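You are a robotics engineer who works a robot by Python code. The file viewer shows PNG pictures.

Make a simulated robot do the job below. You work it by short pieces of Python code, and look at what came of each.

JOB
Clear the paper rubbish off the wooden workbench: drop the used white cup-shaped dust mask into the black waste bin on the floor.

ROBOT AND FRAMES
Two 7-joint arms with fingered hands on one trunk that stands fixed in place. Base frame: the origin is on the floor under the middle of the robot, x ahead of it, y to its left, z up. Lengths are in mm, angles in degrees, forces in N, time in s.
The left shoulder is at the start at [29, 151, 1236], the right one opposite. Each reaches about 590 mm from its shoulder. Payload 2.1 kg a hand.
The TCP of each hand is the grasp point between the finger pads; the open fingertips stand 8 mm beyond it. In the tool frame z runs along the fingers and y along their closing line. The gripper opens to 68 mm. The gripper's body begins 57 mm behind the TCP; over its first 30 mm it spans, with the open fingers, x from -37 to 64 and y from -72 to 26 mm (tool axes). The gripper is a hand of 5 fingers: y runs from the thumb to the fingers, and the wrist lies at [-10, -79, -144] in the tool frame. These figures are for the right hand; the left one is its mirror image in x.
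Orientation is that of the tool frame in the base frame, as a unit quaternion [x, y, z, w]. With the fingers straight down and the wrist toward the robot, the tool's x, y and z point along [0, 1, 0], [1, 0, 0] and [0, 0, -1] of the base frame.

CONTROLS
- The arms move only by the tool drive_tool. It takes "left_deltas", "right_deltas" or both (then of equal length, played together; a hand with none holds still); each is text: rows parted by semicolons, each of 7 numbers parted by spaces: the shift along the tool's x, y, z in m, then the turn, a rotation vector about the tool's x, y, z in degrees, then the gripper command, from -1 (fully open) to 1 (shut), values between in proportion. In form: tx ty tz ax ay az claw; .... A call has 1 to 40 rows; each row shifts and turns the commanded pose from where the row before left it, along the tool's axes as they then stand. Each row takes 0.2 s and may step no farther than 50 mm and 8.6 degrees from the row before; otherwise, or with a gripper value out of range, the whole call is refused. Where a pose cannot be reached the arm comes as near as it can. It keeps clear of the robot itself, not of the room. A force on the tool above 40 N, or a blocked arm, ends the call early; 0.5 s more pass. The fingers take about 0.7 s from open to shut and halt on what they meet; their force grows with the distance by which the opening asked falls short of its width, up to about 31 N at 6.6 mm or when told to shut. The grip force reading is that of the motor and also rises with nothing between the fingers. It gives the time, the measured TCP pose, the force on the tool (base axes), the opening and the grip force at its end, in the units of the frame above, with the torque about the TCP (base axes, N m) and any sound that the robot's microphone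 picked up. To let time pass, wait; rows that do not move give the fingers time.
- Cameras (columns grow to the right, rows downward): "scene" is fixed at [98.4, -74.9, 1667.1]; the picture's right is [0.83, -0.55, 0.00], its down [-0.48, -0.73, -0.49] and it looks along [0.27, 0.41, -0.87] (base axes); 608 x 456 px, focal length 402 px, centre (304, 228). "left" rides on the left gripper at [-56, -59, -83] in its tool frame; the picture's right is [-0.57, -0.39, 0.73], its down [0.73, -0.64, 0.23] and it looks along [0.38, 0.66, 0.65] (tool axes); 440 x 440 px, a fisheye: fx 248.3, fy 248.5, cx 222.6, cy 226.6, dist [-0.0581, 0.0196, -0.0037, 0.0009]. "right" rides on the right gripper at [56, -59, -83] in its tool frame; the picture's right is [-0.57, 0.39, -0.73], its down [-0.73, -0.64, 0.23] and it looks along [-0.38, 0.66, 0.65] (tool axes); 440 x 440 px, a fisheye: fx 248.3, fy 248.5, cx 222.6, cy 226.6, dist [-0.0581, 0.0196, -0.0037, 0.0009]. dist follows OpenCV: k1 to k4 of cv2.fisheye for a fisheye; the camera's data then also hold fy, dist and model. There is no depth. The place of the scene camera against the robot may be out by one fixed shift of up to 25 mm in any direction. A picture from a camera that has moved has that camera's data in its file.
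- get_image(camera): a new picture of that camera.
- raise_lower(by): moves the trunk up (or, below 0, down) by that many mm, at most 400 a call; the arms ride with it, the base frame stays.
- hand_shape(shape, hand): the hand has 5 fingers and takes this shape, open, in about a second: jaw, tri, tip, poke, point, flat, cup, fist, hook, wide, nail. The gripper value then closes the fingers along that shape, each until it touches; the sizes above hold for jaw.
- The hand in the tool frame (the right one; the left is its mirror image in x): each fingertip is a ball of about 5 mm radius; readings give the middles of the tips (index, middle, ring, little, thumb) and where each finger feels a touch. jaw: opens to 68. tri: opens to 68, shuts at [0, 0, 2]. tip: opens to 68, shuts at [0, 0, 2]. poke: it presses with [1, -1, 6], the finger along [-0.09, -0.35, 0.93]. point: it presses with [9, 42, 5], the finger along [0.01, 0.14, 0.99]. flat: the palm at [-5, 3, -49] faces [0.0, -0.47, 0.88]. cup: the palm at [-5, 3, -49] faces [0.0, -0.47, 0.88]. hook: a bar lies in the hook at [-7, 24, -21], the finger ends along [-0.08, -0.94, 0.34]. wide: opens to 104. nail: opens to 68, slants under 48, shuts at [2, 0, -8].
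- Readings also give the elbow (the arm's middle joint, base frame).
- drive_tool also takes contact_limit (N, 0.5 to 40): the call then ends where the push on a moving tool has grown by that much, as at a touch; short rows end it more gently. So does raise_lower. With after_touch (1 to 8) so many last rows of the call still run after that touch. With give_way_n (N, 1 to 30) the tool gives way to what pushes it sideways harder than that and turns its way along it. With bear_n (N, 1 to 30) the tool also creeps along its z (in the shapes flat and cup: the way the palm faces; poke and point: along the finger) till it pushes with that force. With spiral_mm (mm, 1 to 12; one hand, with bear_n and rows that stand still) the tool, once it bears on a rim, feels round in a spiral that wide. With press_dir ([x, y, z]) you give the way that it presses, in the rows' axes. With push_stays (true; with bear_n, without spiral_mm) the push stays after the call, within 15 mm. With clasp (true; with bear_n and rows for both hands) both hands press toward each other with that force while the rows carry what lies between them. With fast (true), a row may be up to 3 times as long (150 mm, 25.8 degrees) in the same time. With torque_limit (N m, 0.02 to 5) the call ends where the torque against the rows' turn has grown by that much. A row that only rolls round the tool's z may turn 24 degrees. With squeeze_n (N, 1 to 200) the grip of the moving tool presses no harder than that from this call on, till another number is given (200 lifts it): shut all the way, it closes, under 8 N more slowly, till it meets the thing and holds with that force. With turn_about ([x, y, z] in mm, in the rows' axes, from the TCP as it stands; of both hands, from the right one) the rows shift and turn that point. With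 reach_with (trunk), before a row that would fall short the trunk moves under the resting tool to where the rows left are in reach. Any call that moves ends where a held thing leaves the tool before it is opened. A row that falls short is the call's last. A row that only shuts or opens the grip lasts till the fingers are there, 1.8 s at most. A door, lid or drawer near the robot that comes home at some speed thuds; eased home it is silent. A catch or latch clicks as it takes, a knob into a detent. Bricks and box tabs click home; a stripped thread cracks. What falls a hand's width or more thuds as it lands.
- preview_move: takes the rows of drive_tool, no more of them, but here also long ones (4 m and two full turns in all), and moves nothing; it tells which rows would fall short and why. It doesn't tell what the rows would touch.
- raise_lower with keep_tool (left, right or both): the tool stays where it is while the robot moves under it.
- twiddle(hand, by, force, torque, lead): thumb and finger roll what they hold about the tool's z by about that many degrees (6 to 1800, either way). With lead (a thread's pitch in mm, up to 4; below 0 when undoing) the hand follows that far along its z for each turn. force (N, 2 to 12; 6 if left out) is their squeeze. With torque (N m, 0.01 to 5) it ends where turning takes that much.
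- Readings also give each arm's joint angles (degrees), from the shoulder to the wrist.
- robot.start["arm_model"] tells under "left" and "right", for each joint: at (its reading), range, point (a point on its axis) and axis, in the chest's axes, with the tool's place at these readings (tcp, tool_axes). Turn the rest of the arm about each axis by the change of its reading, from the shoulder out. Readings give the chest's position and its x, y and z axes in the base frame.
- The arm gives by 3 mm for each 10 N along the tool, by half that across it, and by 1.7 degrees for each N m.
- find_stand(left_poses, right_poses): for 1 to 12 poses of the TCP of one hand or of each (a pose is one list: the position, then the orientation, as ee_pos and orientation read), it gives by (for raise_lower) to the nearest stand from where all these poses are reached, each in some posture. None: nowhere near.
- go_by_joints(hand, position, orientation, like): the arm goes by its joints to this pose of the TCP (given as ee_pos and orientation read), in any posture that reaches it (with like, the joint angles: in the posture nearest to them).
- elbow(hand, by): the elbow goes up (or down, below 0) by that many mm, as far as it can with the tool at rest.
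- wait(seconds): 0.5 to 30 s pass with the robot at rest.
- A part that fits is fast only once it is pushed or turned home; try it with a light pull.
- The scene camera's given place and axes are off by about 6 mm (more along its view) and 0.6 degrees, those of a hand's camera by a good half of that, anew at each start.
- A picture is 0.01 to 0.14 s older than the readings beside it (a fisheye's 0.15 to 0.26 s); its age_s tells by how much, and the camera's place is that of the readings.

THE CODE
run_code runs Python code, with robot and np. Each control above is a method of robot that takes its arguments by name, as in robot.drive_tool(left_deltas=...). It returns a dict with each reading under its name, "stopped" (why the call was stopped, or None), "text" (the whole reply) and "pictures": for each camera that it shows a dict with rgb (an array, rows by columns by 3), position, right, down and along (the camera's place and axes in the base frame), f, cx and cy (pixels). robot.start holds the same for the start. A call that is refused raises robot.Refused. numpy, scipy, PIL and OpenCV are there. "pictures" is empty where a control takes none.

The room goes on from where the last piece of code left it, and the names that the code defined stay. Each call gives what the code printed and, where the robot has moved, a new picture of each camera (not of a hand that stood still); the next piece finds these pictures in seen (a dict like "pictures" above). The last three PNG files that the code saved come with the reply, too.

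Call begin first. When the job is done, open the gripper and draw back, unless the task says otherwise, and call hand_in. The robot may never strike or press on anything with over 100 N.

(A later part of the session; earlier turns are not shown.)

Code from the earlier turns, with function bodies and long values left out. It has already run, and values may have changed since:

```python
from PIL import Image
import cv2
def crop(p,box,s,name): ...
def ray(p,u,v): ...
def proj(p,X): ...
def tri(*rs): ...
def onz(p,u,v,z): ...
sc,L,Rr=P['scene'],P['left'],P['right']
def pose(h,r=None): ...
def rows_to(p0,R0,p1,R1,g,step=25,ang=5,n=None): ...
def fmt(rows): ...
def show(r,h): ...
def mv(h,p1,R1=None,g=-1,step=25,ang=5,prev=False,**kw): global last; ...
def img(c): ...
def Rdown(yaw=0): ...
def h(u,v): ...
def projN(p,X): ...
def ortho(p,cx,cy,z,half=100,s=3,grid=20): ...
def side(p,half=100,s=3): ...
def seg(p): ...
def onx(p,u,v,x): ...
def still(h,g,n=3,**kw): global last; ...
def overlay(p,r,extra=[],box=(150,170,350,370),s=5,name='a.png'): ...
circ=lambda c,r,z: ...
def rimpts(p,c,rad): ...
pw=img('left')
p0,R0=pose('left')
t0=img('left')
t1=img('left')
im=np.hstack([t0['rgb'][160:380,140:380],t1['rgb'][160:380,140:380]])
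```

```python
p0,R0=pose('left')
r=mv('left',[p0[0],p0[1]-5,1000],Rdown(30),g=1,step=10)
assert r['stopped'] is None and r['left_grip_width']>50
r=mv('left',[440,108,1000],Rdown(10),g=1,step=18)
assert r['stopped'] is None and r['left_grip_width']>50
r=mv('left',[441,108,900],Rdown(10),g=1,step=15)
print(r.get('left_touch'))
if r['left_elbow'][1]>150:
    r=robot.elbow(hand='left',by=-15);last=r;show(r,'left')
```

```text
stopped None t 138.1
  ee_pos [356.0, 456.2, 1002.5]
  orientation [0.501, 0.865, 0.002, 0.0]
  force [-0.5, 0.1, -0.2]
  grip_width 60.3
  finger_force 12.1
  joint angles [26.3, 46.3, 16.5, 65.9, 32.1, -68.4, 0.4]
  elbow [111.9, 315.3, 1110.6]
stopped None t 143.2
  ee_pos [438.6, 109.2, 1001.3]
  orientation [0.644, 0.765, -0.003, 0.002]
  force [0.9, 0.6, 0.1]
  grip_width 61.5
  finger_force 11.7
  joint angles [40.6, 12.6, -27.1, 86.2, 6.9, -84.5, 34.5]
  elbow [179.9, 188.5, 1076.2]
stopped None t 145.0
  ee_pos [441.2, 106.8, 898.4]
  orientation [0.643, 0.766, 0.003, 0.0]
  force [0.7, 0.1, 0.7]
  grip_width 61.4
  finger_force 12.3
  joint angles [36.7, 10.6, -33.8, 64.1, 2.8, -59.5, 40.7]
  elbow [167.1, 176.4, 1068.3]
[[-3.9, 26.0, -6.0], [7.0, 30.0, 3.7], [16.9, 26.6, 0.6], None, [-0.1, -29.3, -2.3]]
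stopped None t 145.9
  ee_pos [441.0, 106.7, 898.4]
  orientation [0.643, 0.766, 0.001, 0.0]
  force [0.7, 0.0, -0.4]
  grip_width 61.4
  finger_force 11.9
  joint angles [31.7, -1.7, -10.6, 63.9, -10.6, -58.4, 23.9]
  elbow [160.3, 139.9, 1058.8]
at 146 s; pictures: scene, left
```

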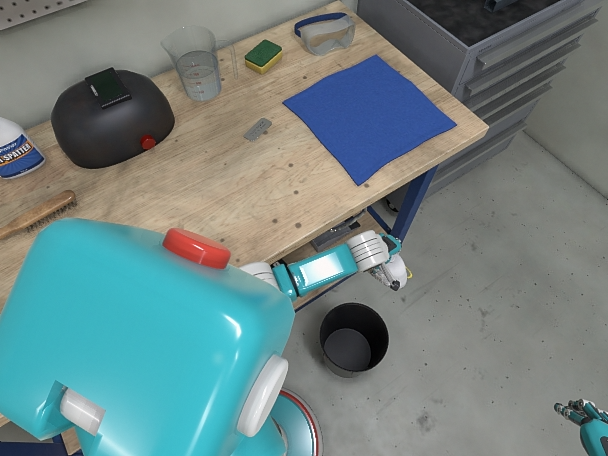

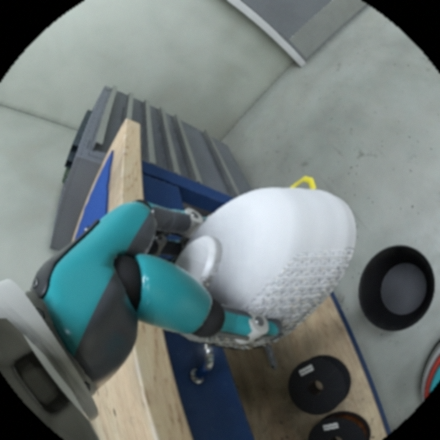

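```python
r=robot.raise_lower(by=-220);last=r;show(r,'left');print(r['chest position'])
assert r['stopped'] is None and r['left_elbow'][1]<170
r=robot.raise_lower(by=-100);last=r;show(r,'left');print(r['chest position'],r['chest axes'],r['right_ee_pos'])
for z in [500,460,420,380]:
    mv('left',[442,108,z],Rdown(10),g=1,prev=True)
```

```text
stopped None t 149.2
  ee_pos [442.0, 108.1, 679.5]
  orientation [0.643, 0.766, 0.003, 0.0]
  force [0.3, -0.6, -0.7]
  grip_width 59.8
  finger_force 11.8
  joint angles [30.1, -5.4, -5.0, 74.4, -14.3, -61.5, 18.4]
  elbow [158.1, 127.0, 822.5]
[34.8, -1.2, 1018.1]
stopped None t 151.1
  ee_pos [440.5, 107.8, 579.1]
  orientation [0.643, 0.766, 0.002, 0.0]
  force [-0.4, -0.2, 1.2]
  grip_width 59.8
  finger_force 11.7
  joint angles [29.5, -7.6, -2.6, 81.2, -15.8, -63.3, 15.2]
  elbow [153.9, 121.3, 716.9]
[48.1, -1.1, 918.2] [[0.9791, 0.0003, -0.2035], [0.0, 1.0, 0.0015], [0.2035, -0.0015, 0.9791]] [329.8, -233.4, 878.5]
every row is in reach
left fingertips at the last pose, as now bent (base frame): [[475.0, 109.0, 496.0], [473.0, 121.0, 497.0], [468.0, 130.0, 499.0], [468.0, 140.0, 509.0], [411.0, 101.0, 497.0]]
left hand would fall short: row 5 (row 5: the arm is stretched; short by 11.0 mm and 0.0 degrees; the last pose is in reach with the trunk moved by -50.0 mm; with reach_with the robot looks for a place from which the rows are in reach)
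left fingertips at the last pose, as now bent (base frame): [[475.0, 109.0, 456.0], [473.0, 121.0, 457.0], [468.0, 130.0, 459.0], [469.0, 140.0, 469.0], [411.0, 101.0, 457.0]]
left hand would fall short: row 5, 6, 7 (row 5: the arm is stretched; short by 5.0 mm and 0.0 degrees; the last pose is in reach with the trunk moved by -100.0 mm; with reach_with the robot looks for a place from which the rows are in reach)
left fingertips at the last pose, as now bent (base frame): [[475.0, 109.0, 416.0], [473.0, 121.0, 417.0], [468.0, 130.0, 419.0], [469.0, 140.0, 429.0], [411.0, 101.0, 417.0]]
left hand would fall short: row 5, 6, 7, 8 (row 5: the arm is stretched; short by 14.0 mm and 1.0 degrees; the last pose is in reach with the trunk moved by -150.0 mm; with reach_with the robot looks for a place from which the rows are in reach)
left fingertips at the last pose, as now bent (base frame): [[475.0, 109.0, 376.0], [473.0, 120.0, 377.0], [468.0, 130.0, 379.0], [468.0, 140.0, 389.0], [411.0, 101.0, 377.0]]
at 151 s; pictures: scene, right, left
```

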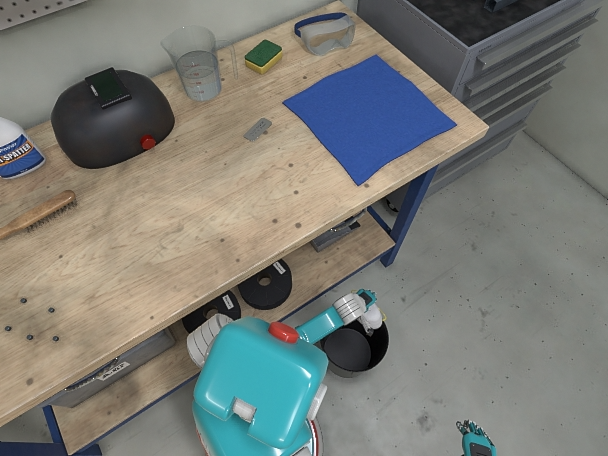

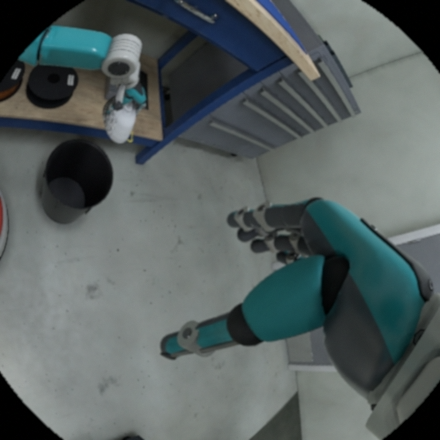

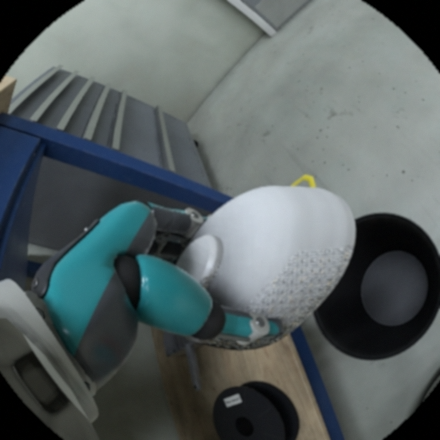

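```python
r=robot.raise_lower(by=-80);last=r;show(r,'left');print(r['chest position'],r['chest axes'],r['right_ee_pos'])
assert r['stopped'] is None
r=mv('left',[442,106,410],Rdown(10),g=1,step=15)
robot.wait(seconds=.5)
pL=img('left');pR=img('right');s=img('scene')
def ov(p,pts,name,box,sc_):
    im=np.array(Image.fromarray(p['rgb']).crop(box).resize(((box[2]-box[0])*sc_,(box[3]-box[1])*sc_),Image.BICUBIC))
    for X in pts:
        u,v=proj(p,X);cv2.circle(im,(int((u-box[0]+.5)*sc_),int((v-box[1]+.5)*sc_)),2,(0,255,0),-1)
    Image.fromarray(im).save(name)
ov(pL,circ([442,108],117,265),'a.png',(140,100,440,440),3)
ov(pR,circ([442,108],117,265),'b.png',(0,20,200,260),4)
```

```text
stopped None t 152.6
  ee_pos [440.8, 108.1, 499.7]
  orientation [0.642, 0.767, -0.001, -0.001]
  force [-0.5, 1.1, -0.7]
  grip_width 59.9
  finger_force 11.7
  joint angles [29.5, -9.7, -1.0, 87.6, -16.9, -65.5, 12.6]
  elbow [157.8, 113.4, 626.6]
[64.7, -2.2, 835.5] [[0.9625, 0.0004, -0.2712], [0.0, 1.0, 0.0015], [0.2712, -0.0015, 0.9625]] [329.9, -232.2, 798.9]
stopped None t 155.1
  ee_pos [444.0, 104.2, 408.1]
  orientation [0.641, 0.767, 0.002, 0.001]
  force [0.5, 0.0, 0.0]
  grip_width 59.5
  finger_force 11.4
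  joint angles [36.0, 0.2, -17.1, 54.5, -16.2, -41.5, 37.1]
  elbow [178.8, 143.2, 635.9]
at 156 s; pictures: scene, right, left, a.png, b.png
```

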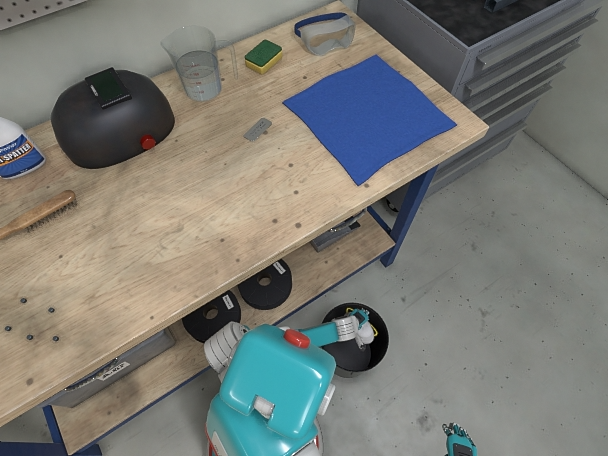

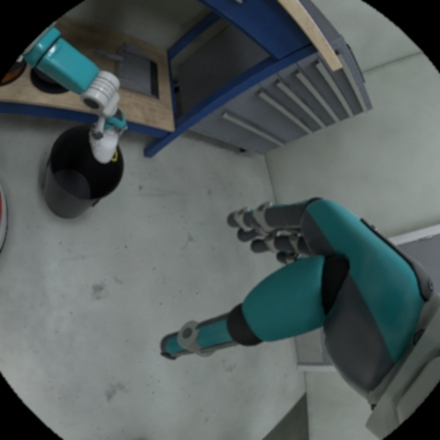

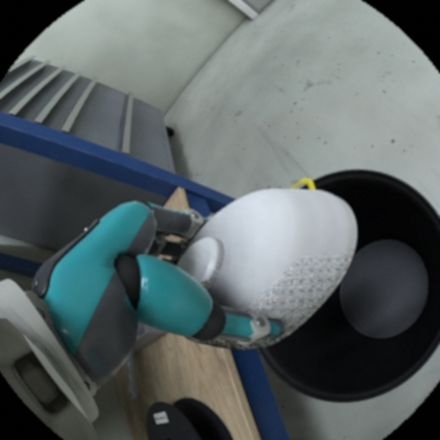

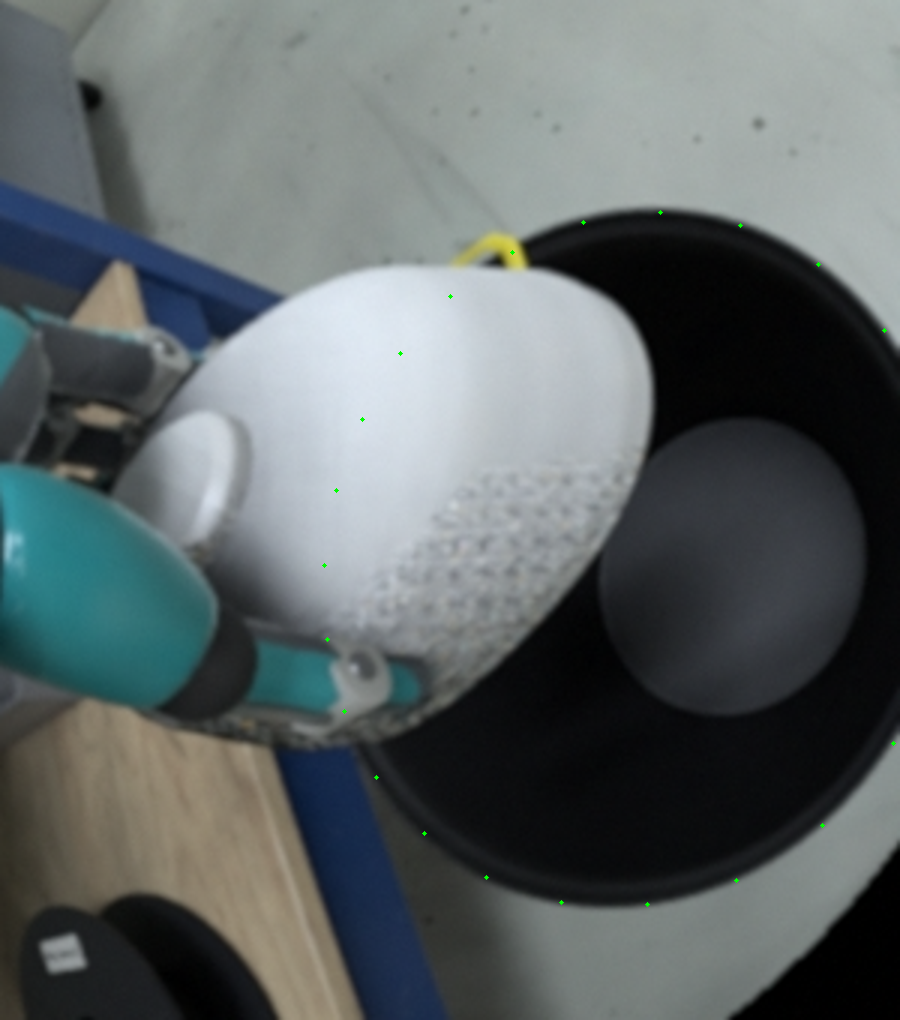

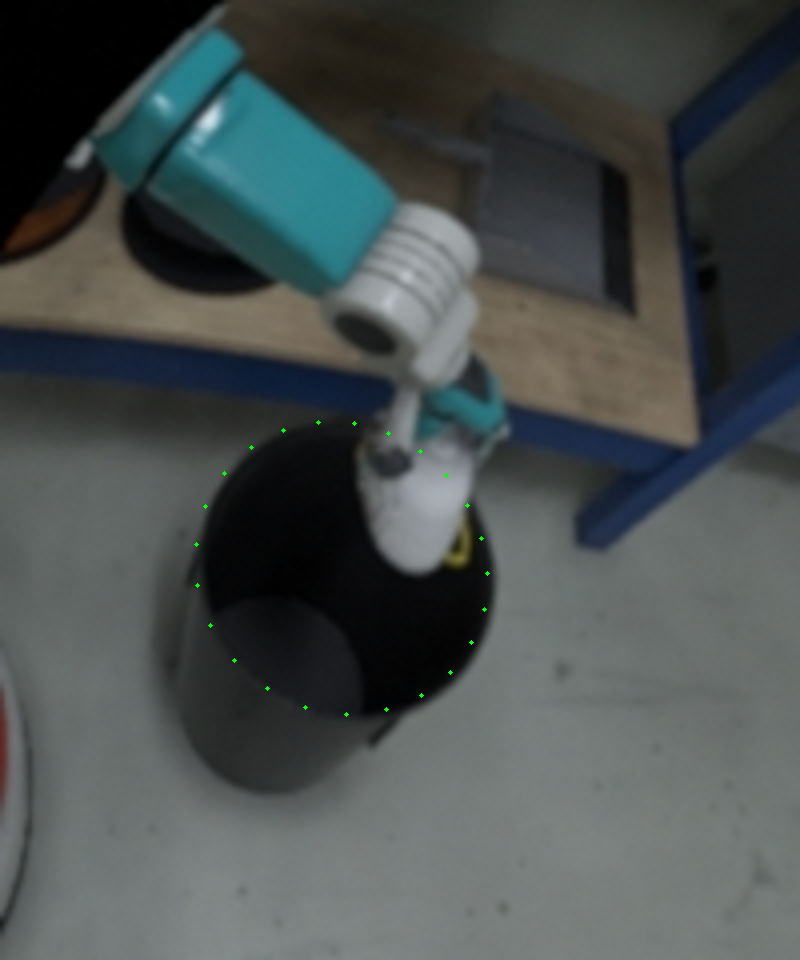

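```python
r=robot.raise_lower(by=-60);last=r;show(r,'left');print(r['chest position'])
assert r['stopped'] is None
p0,R0=pose('left')
r=mv('left',[442,108,p0[2]-5],Rdown(10),g=1,step=10)
rows=[[0]*6+[g] for g in [-0.2,-0.3,-0.4,-0.5,-0.6,-0.7,-0.8,-0.9,-1,-1,-1,-1]]
r=robot.drive_tool(left_deltas=fmt(rows));last=r;print(r['text'][:700]);print([l for l in r['text'].split('\n') if 'sound' in l or 'hear' in l])
r=robot.wait(seconds=2);last=r;print(r['left_grip_width'],r.get('left_touch'))
```

```text
stopped None t 156.9
  ee_pos [442.3, 106.3, 351.1]
  orientation [0.642, 0.767, 0.002, 0.0]
  force [0.4, -0.4, 0.5]
  grip_width 59.4
  finger_force 12.0
  joint angles [33.8, -4.9, -6.4, 61.6, -19.8, -42.3, 27.2]
  elbow [173.5, 128.4, 565.1]
[76.1, -1.5, 775.4]
stopped None t 157.3
  ee_pos [443.5, 107.7, 344.6]
  orientation [0.642, 0.767, 0.002, 0.0]
  force [-0.3, 0.2, 0.0]
  grip_width 59.4
  finger_force 12.1
  joint angles [34.5, -4.7, -6.2, 59.2, -20.1, -40.5, 27.8]
  elbow [173.7, 129.8, 567.3]
time_s: 161.3
left_ee_pos: [443.2, 107.8, 344.4]
left_orientation: [0.642, 0.767, 0.002, 0.0]
left_force: [0.2, 0.7, 0.1]
left_mean force: [0.04, 0.11, -0.05]
left_torque: [0.01, -0.02, -0.04]
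left_grip_width: 103.7
left_finger_force: 0.1
left_shape: wide
left_fingertips: [[-3.5, 56.1, -9.3], [7.2, 56.7, -10.3], [18.4, 57.5, -12.5], [29.3, 51.7, -25.6], [-0.9, -56.2, -9.6]]
left_joint angles: [34.4, -4.7, -6.2, 59.2, -20.1, -40.5, 27.8]
left_elbow: [173.7, 129.8, 567.3]
right_ee_pos: [330.2, -231.3, 739.0]
right_orientation: [0.422, 0.907, 0.001, -0.003]
right_force: [0.4, -0.2, 0.0]
right_mean force: [0.11, 0.08, 0.04]
right_torque: [0.01, -0.02, -0.03]
right_grip_width: 67.7
right_finger_f
['heard: thud']
103.7 None
at 163 s; pictures: scene, right, left
```

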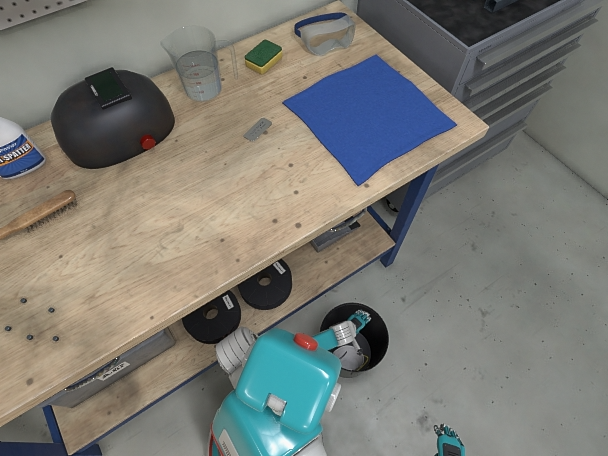

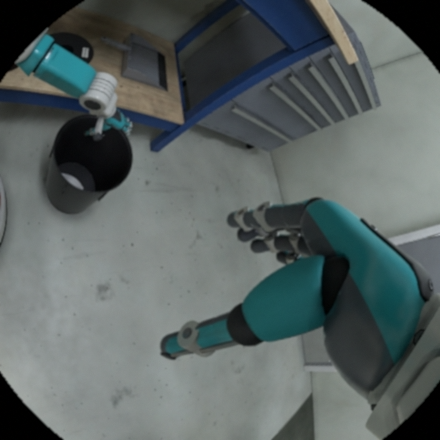

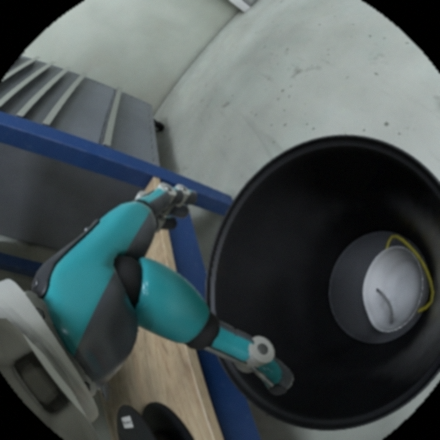

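```python
r=mv('left',[438,105,440],Rdown(10),g=-1,step=15)
assert r['left_elbow'][1]<165
r=robot.raise_lower(by=200);last=r;show(r,'left')
assert r['stopped'] is None and r['left_elbow'][1]<170
r=robot.raise_lower(by=260);last=r;show(r,'left')
r=mv('left',[400,130,1100],Rdown(10),g=-1,step=20)
robot.wait(seconds=1)
s=img('scene');pL=img('left')
Image.fromarray(np.hstack([sc['rgb'],s['rgb']])).resize((1824,684),Image.BICUBIC).save('a.png')
crop(s,(300,290,410,390),7,'b.png')
```

```text
stopped None t 165.1
  ee_pos [438.6, 104.7, 441.6]
  orientation [0.644, 0.765, -0.002, -0.002]
  force [0.5, -0.4, -0.5]
  grip_width 103.7
  finger_force 0.1
  joint angles [34.7, 12.7, -26.6, 93.6, -3.8, -72.3, 38.3]
  elbow [170.2, 189.0, 568.6]
Traceback (most recent call last):
  File "code40", line 3, in <module>
    assert r['left_elbow'][1]<165
           ^^^^^^^^^^^^^^^^^^^^^^
AssertionError
at 165 s; pictures: scene, left
```

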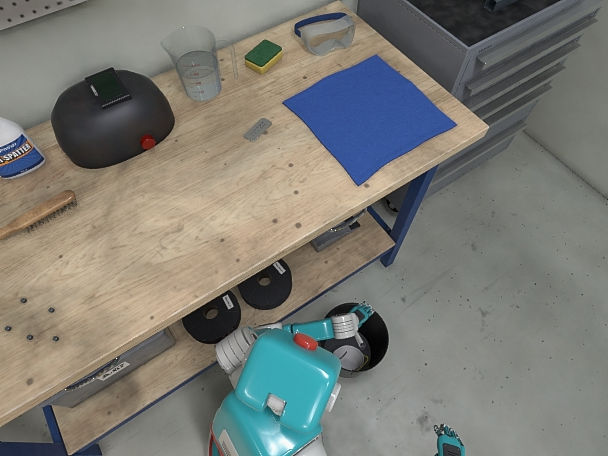

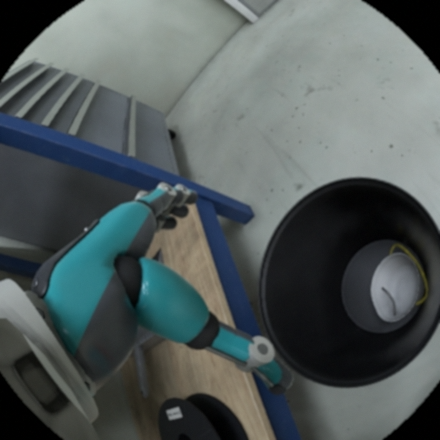

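```python
r=robot.elbow(hand='left',by=-12);last=r;show(r,'left')
assert r['left_elbow'][1]<165
r=robot.raise_lower(by=150);last=r;show(r,'left')
assert r['stopped'] is None and r['left_elbow'][1]<170
r=robot.raise_lower(by=310);last=r;show(r,'left')
r=mv('left',[400,130,1100],Rdown(10),g=-1,step=20)
robot.wait(seconds=2)
s=img('scene');pL=img('left')
Image.fromarray(np.hstack([sc['rgb'],s['rgb']])).resize((1824,684),Image.BICUBIC).save('a.png')
crop(s,(300,290,410,390),7,'b.png')
```

```text
stopped None t 165.9
  ee_pos [438.7, 104.6, 441.4]
  orientation [0.644, 0.765, -0.002, -0.001]
  force [-0.3, 0.3, -0.7]
  grip_width 103.7
  finger_force 0.1
  joint angles [31.2, 3.9, -16.4, 93.5, -9.2, -71.0, 27.6]
  elbow [162.3, 160.0, 561.6]
stopped None t 168.3
  ee_pos [438.3, 103.6, 590.2]
  orientation [0.644, 0.765, -0.002, 0.002]
  force [-0.5, 0.1, -0.4]
  grip_width 103.7
  finger_force 0.0
  joint angles [29.2, -3.3, -8.5, 82.3, -12.5, -65.3, 20.4]
  elbow [153.7, 135.8, 722.2]
stopped None t 172.6
  ee_pos [438.2, 103.9, 899.0]
  orientation [0.644, 0.765, -0.002, 0.001]
  force [-0.3, -0.7, 0.2]
  grip_width 103.7
  finger_force 0.0
  joint angles [30.2, -6.3, -3.8, 66.1, -14.5, -58.8, 18.5]
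  elbow [154.7, 125.5, 1053.8]
stopped None t 175.7
  ee_pos [399.5, 131.1, 1101.1]
  orientation [0.645, 0.764, -0.002, 0.001]
  force [-0.4, -0.2, 0.1]
  grip_width 103.7
  finger_force 0.1
  joint angles [45.7, 12.9, -16.4, 108.1, 9.5, -112.2, 26.6]
  elbow [191.9, 196.5, 1099.0]
at 178 s; pictures: scene, right, left, a.png, b.png
```

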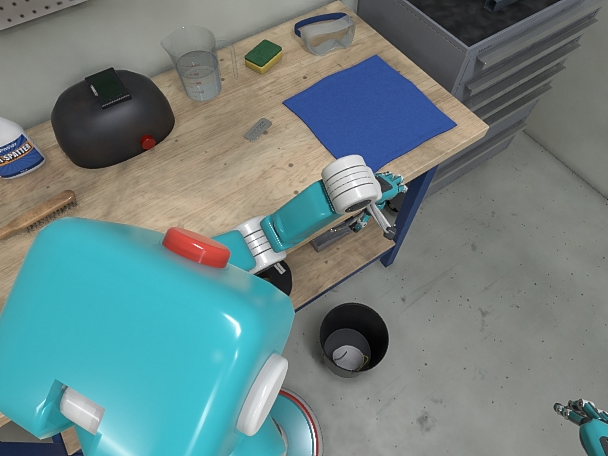

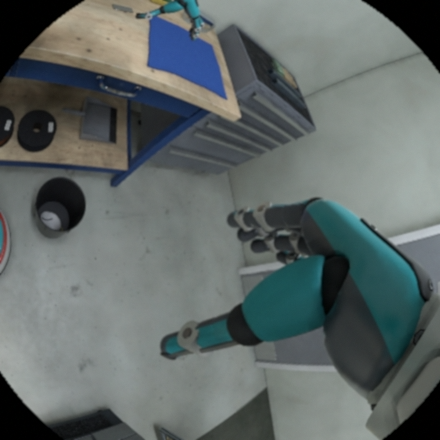

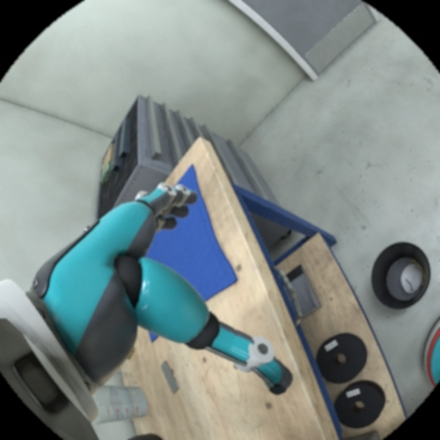

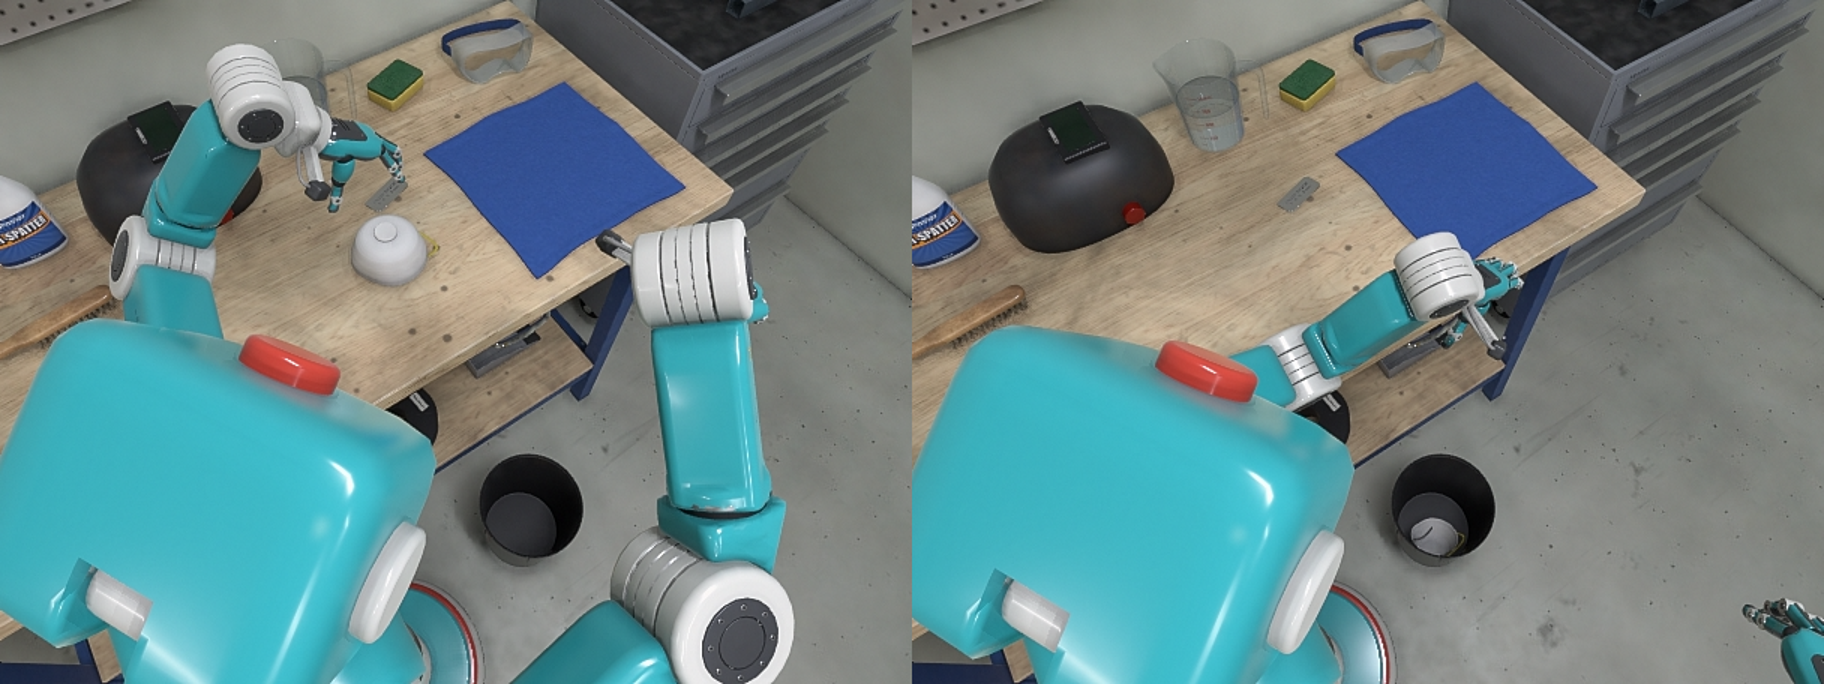

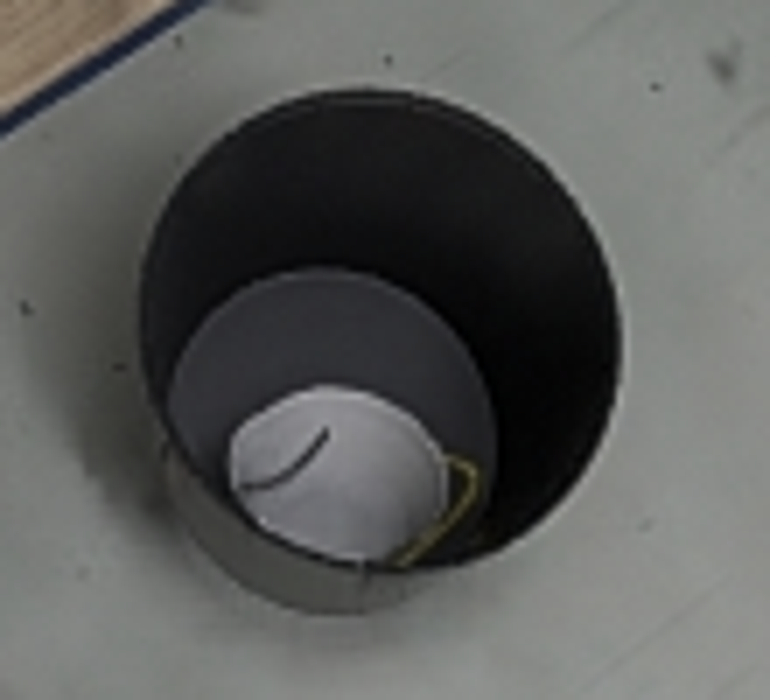

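Request:
hand_in()

```text
Handed in.
```

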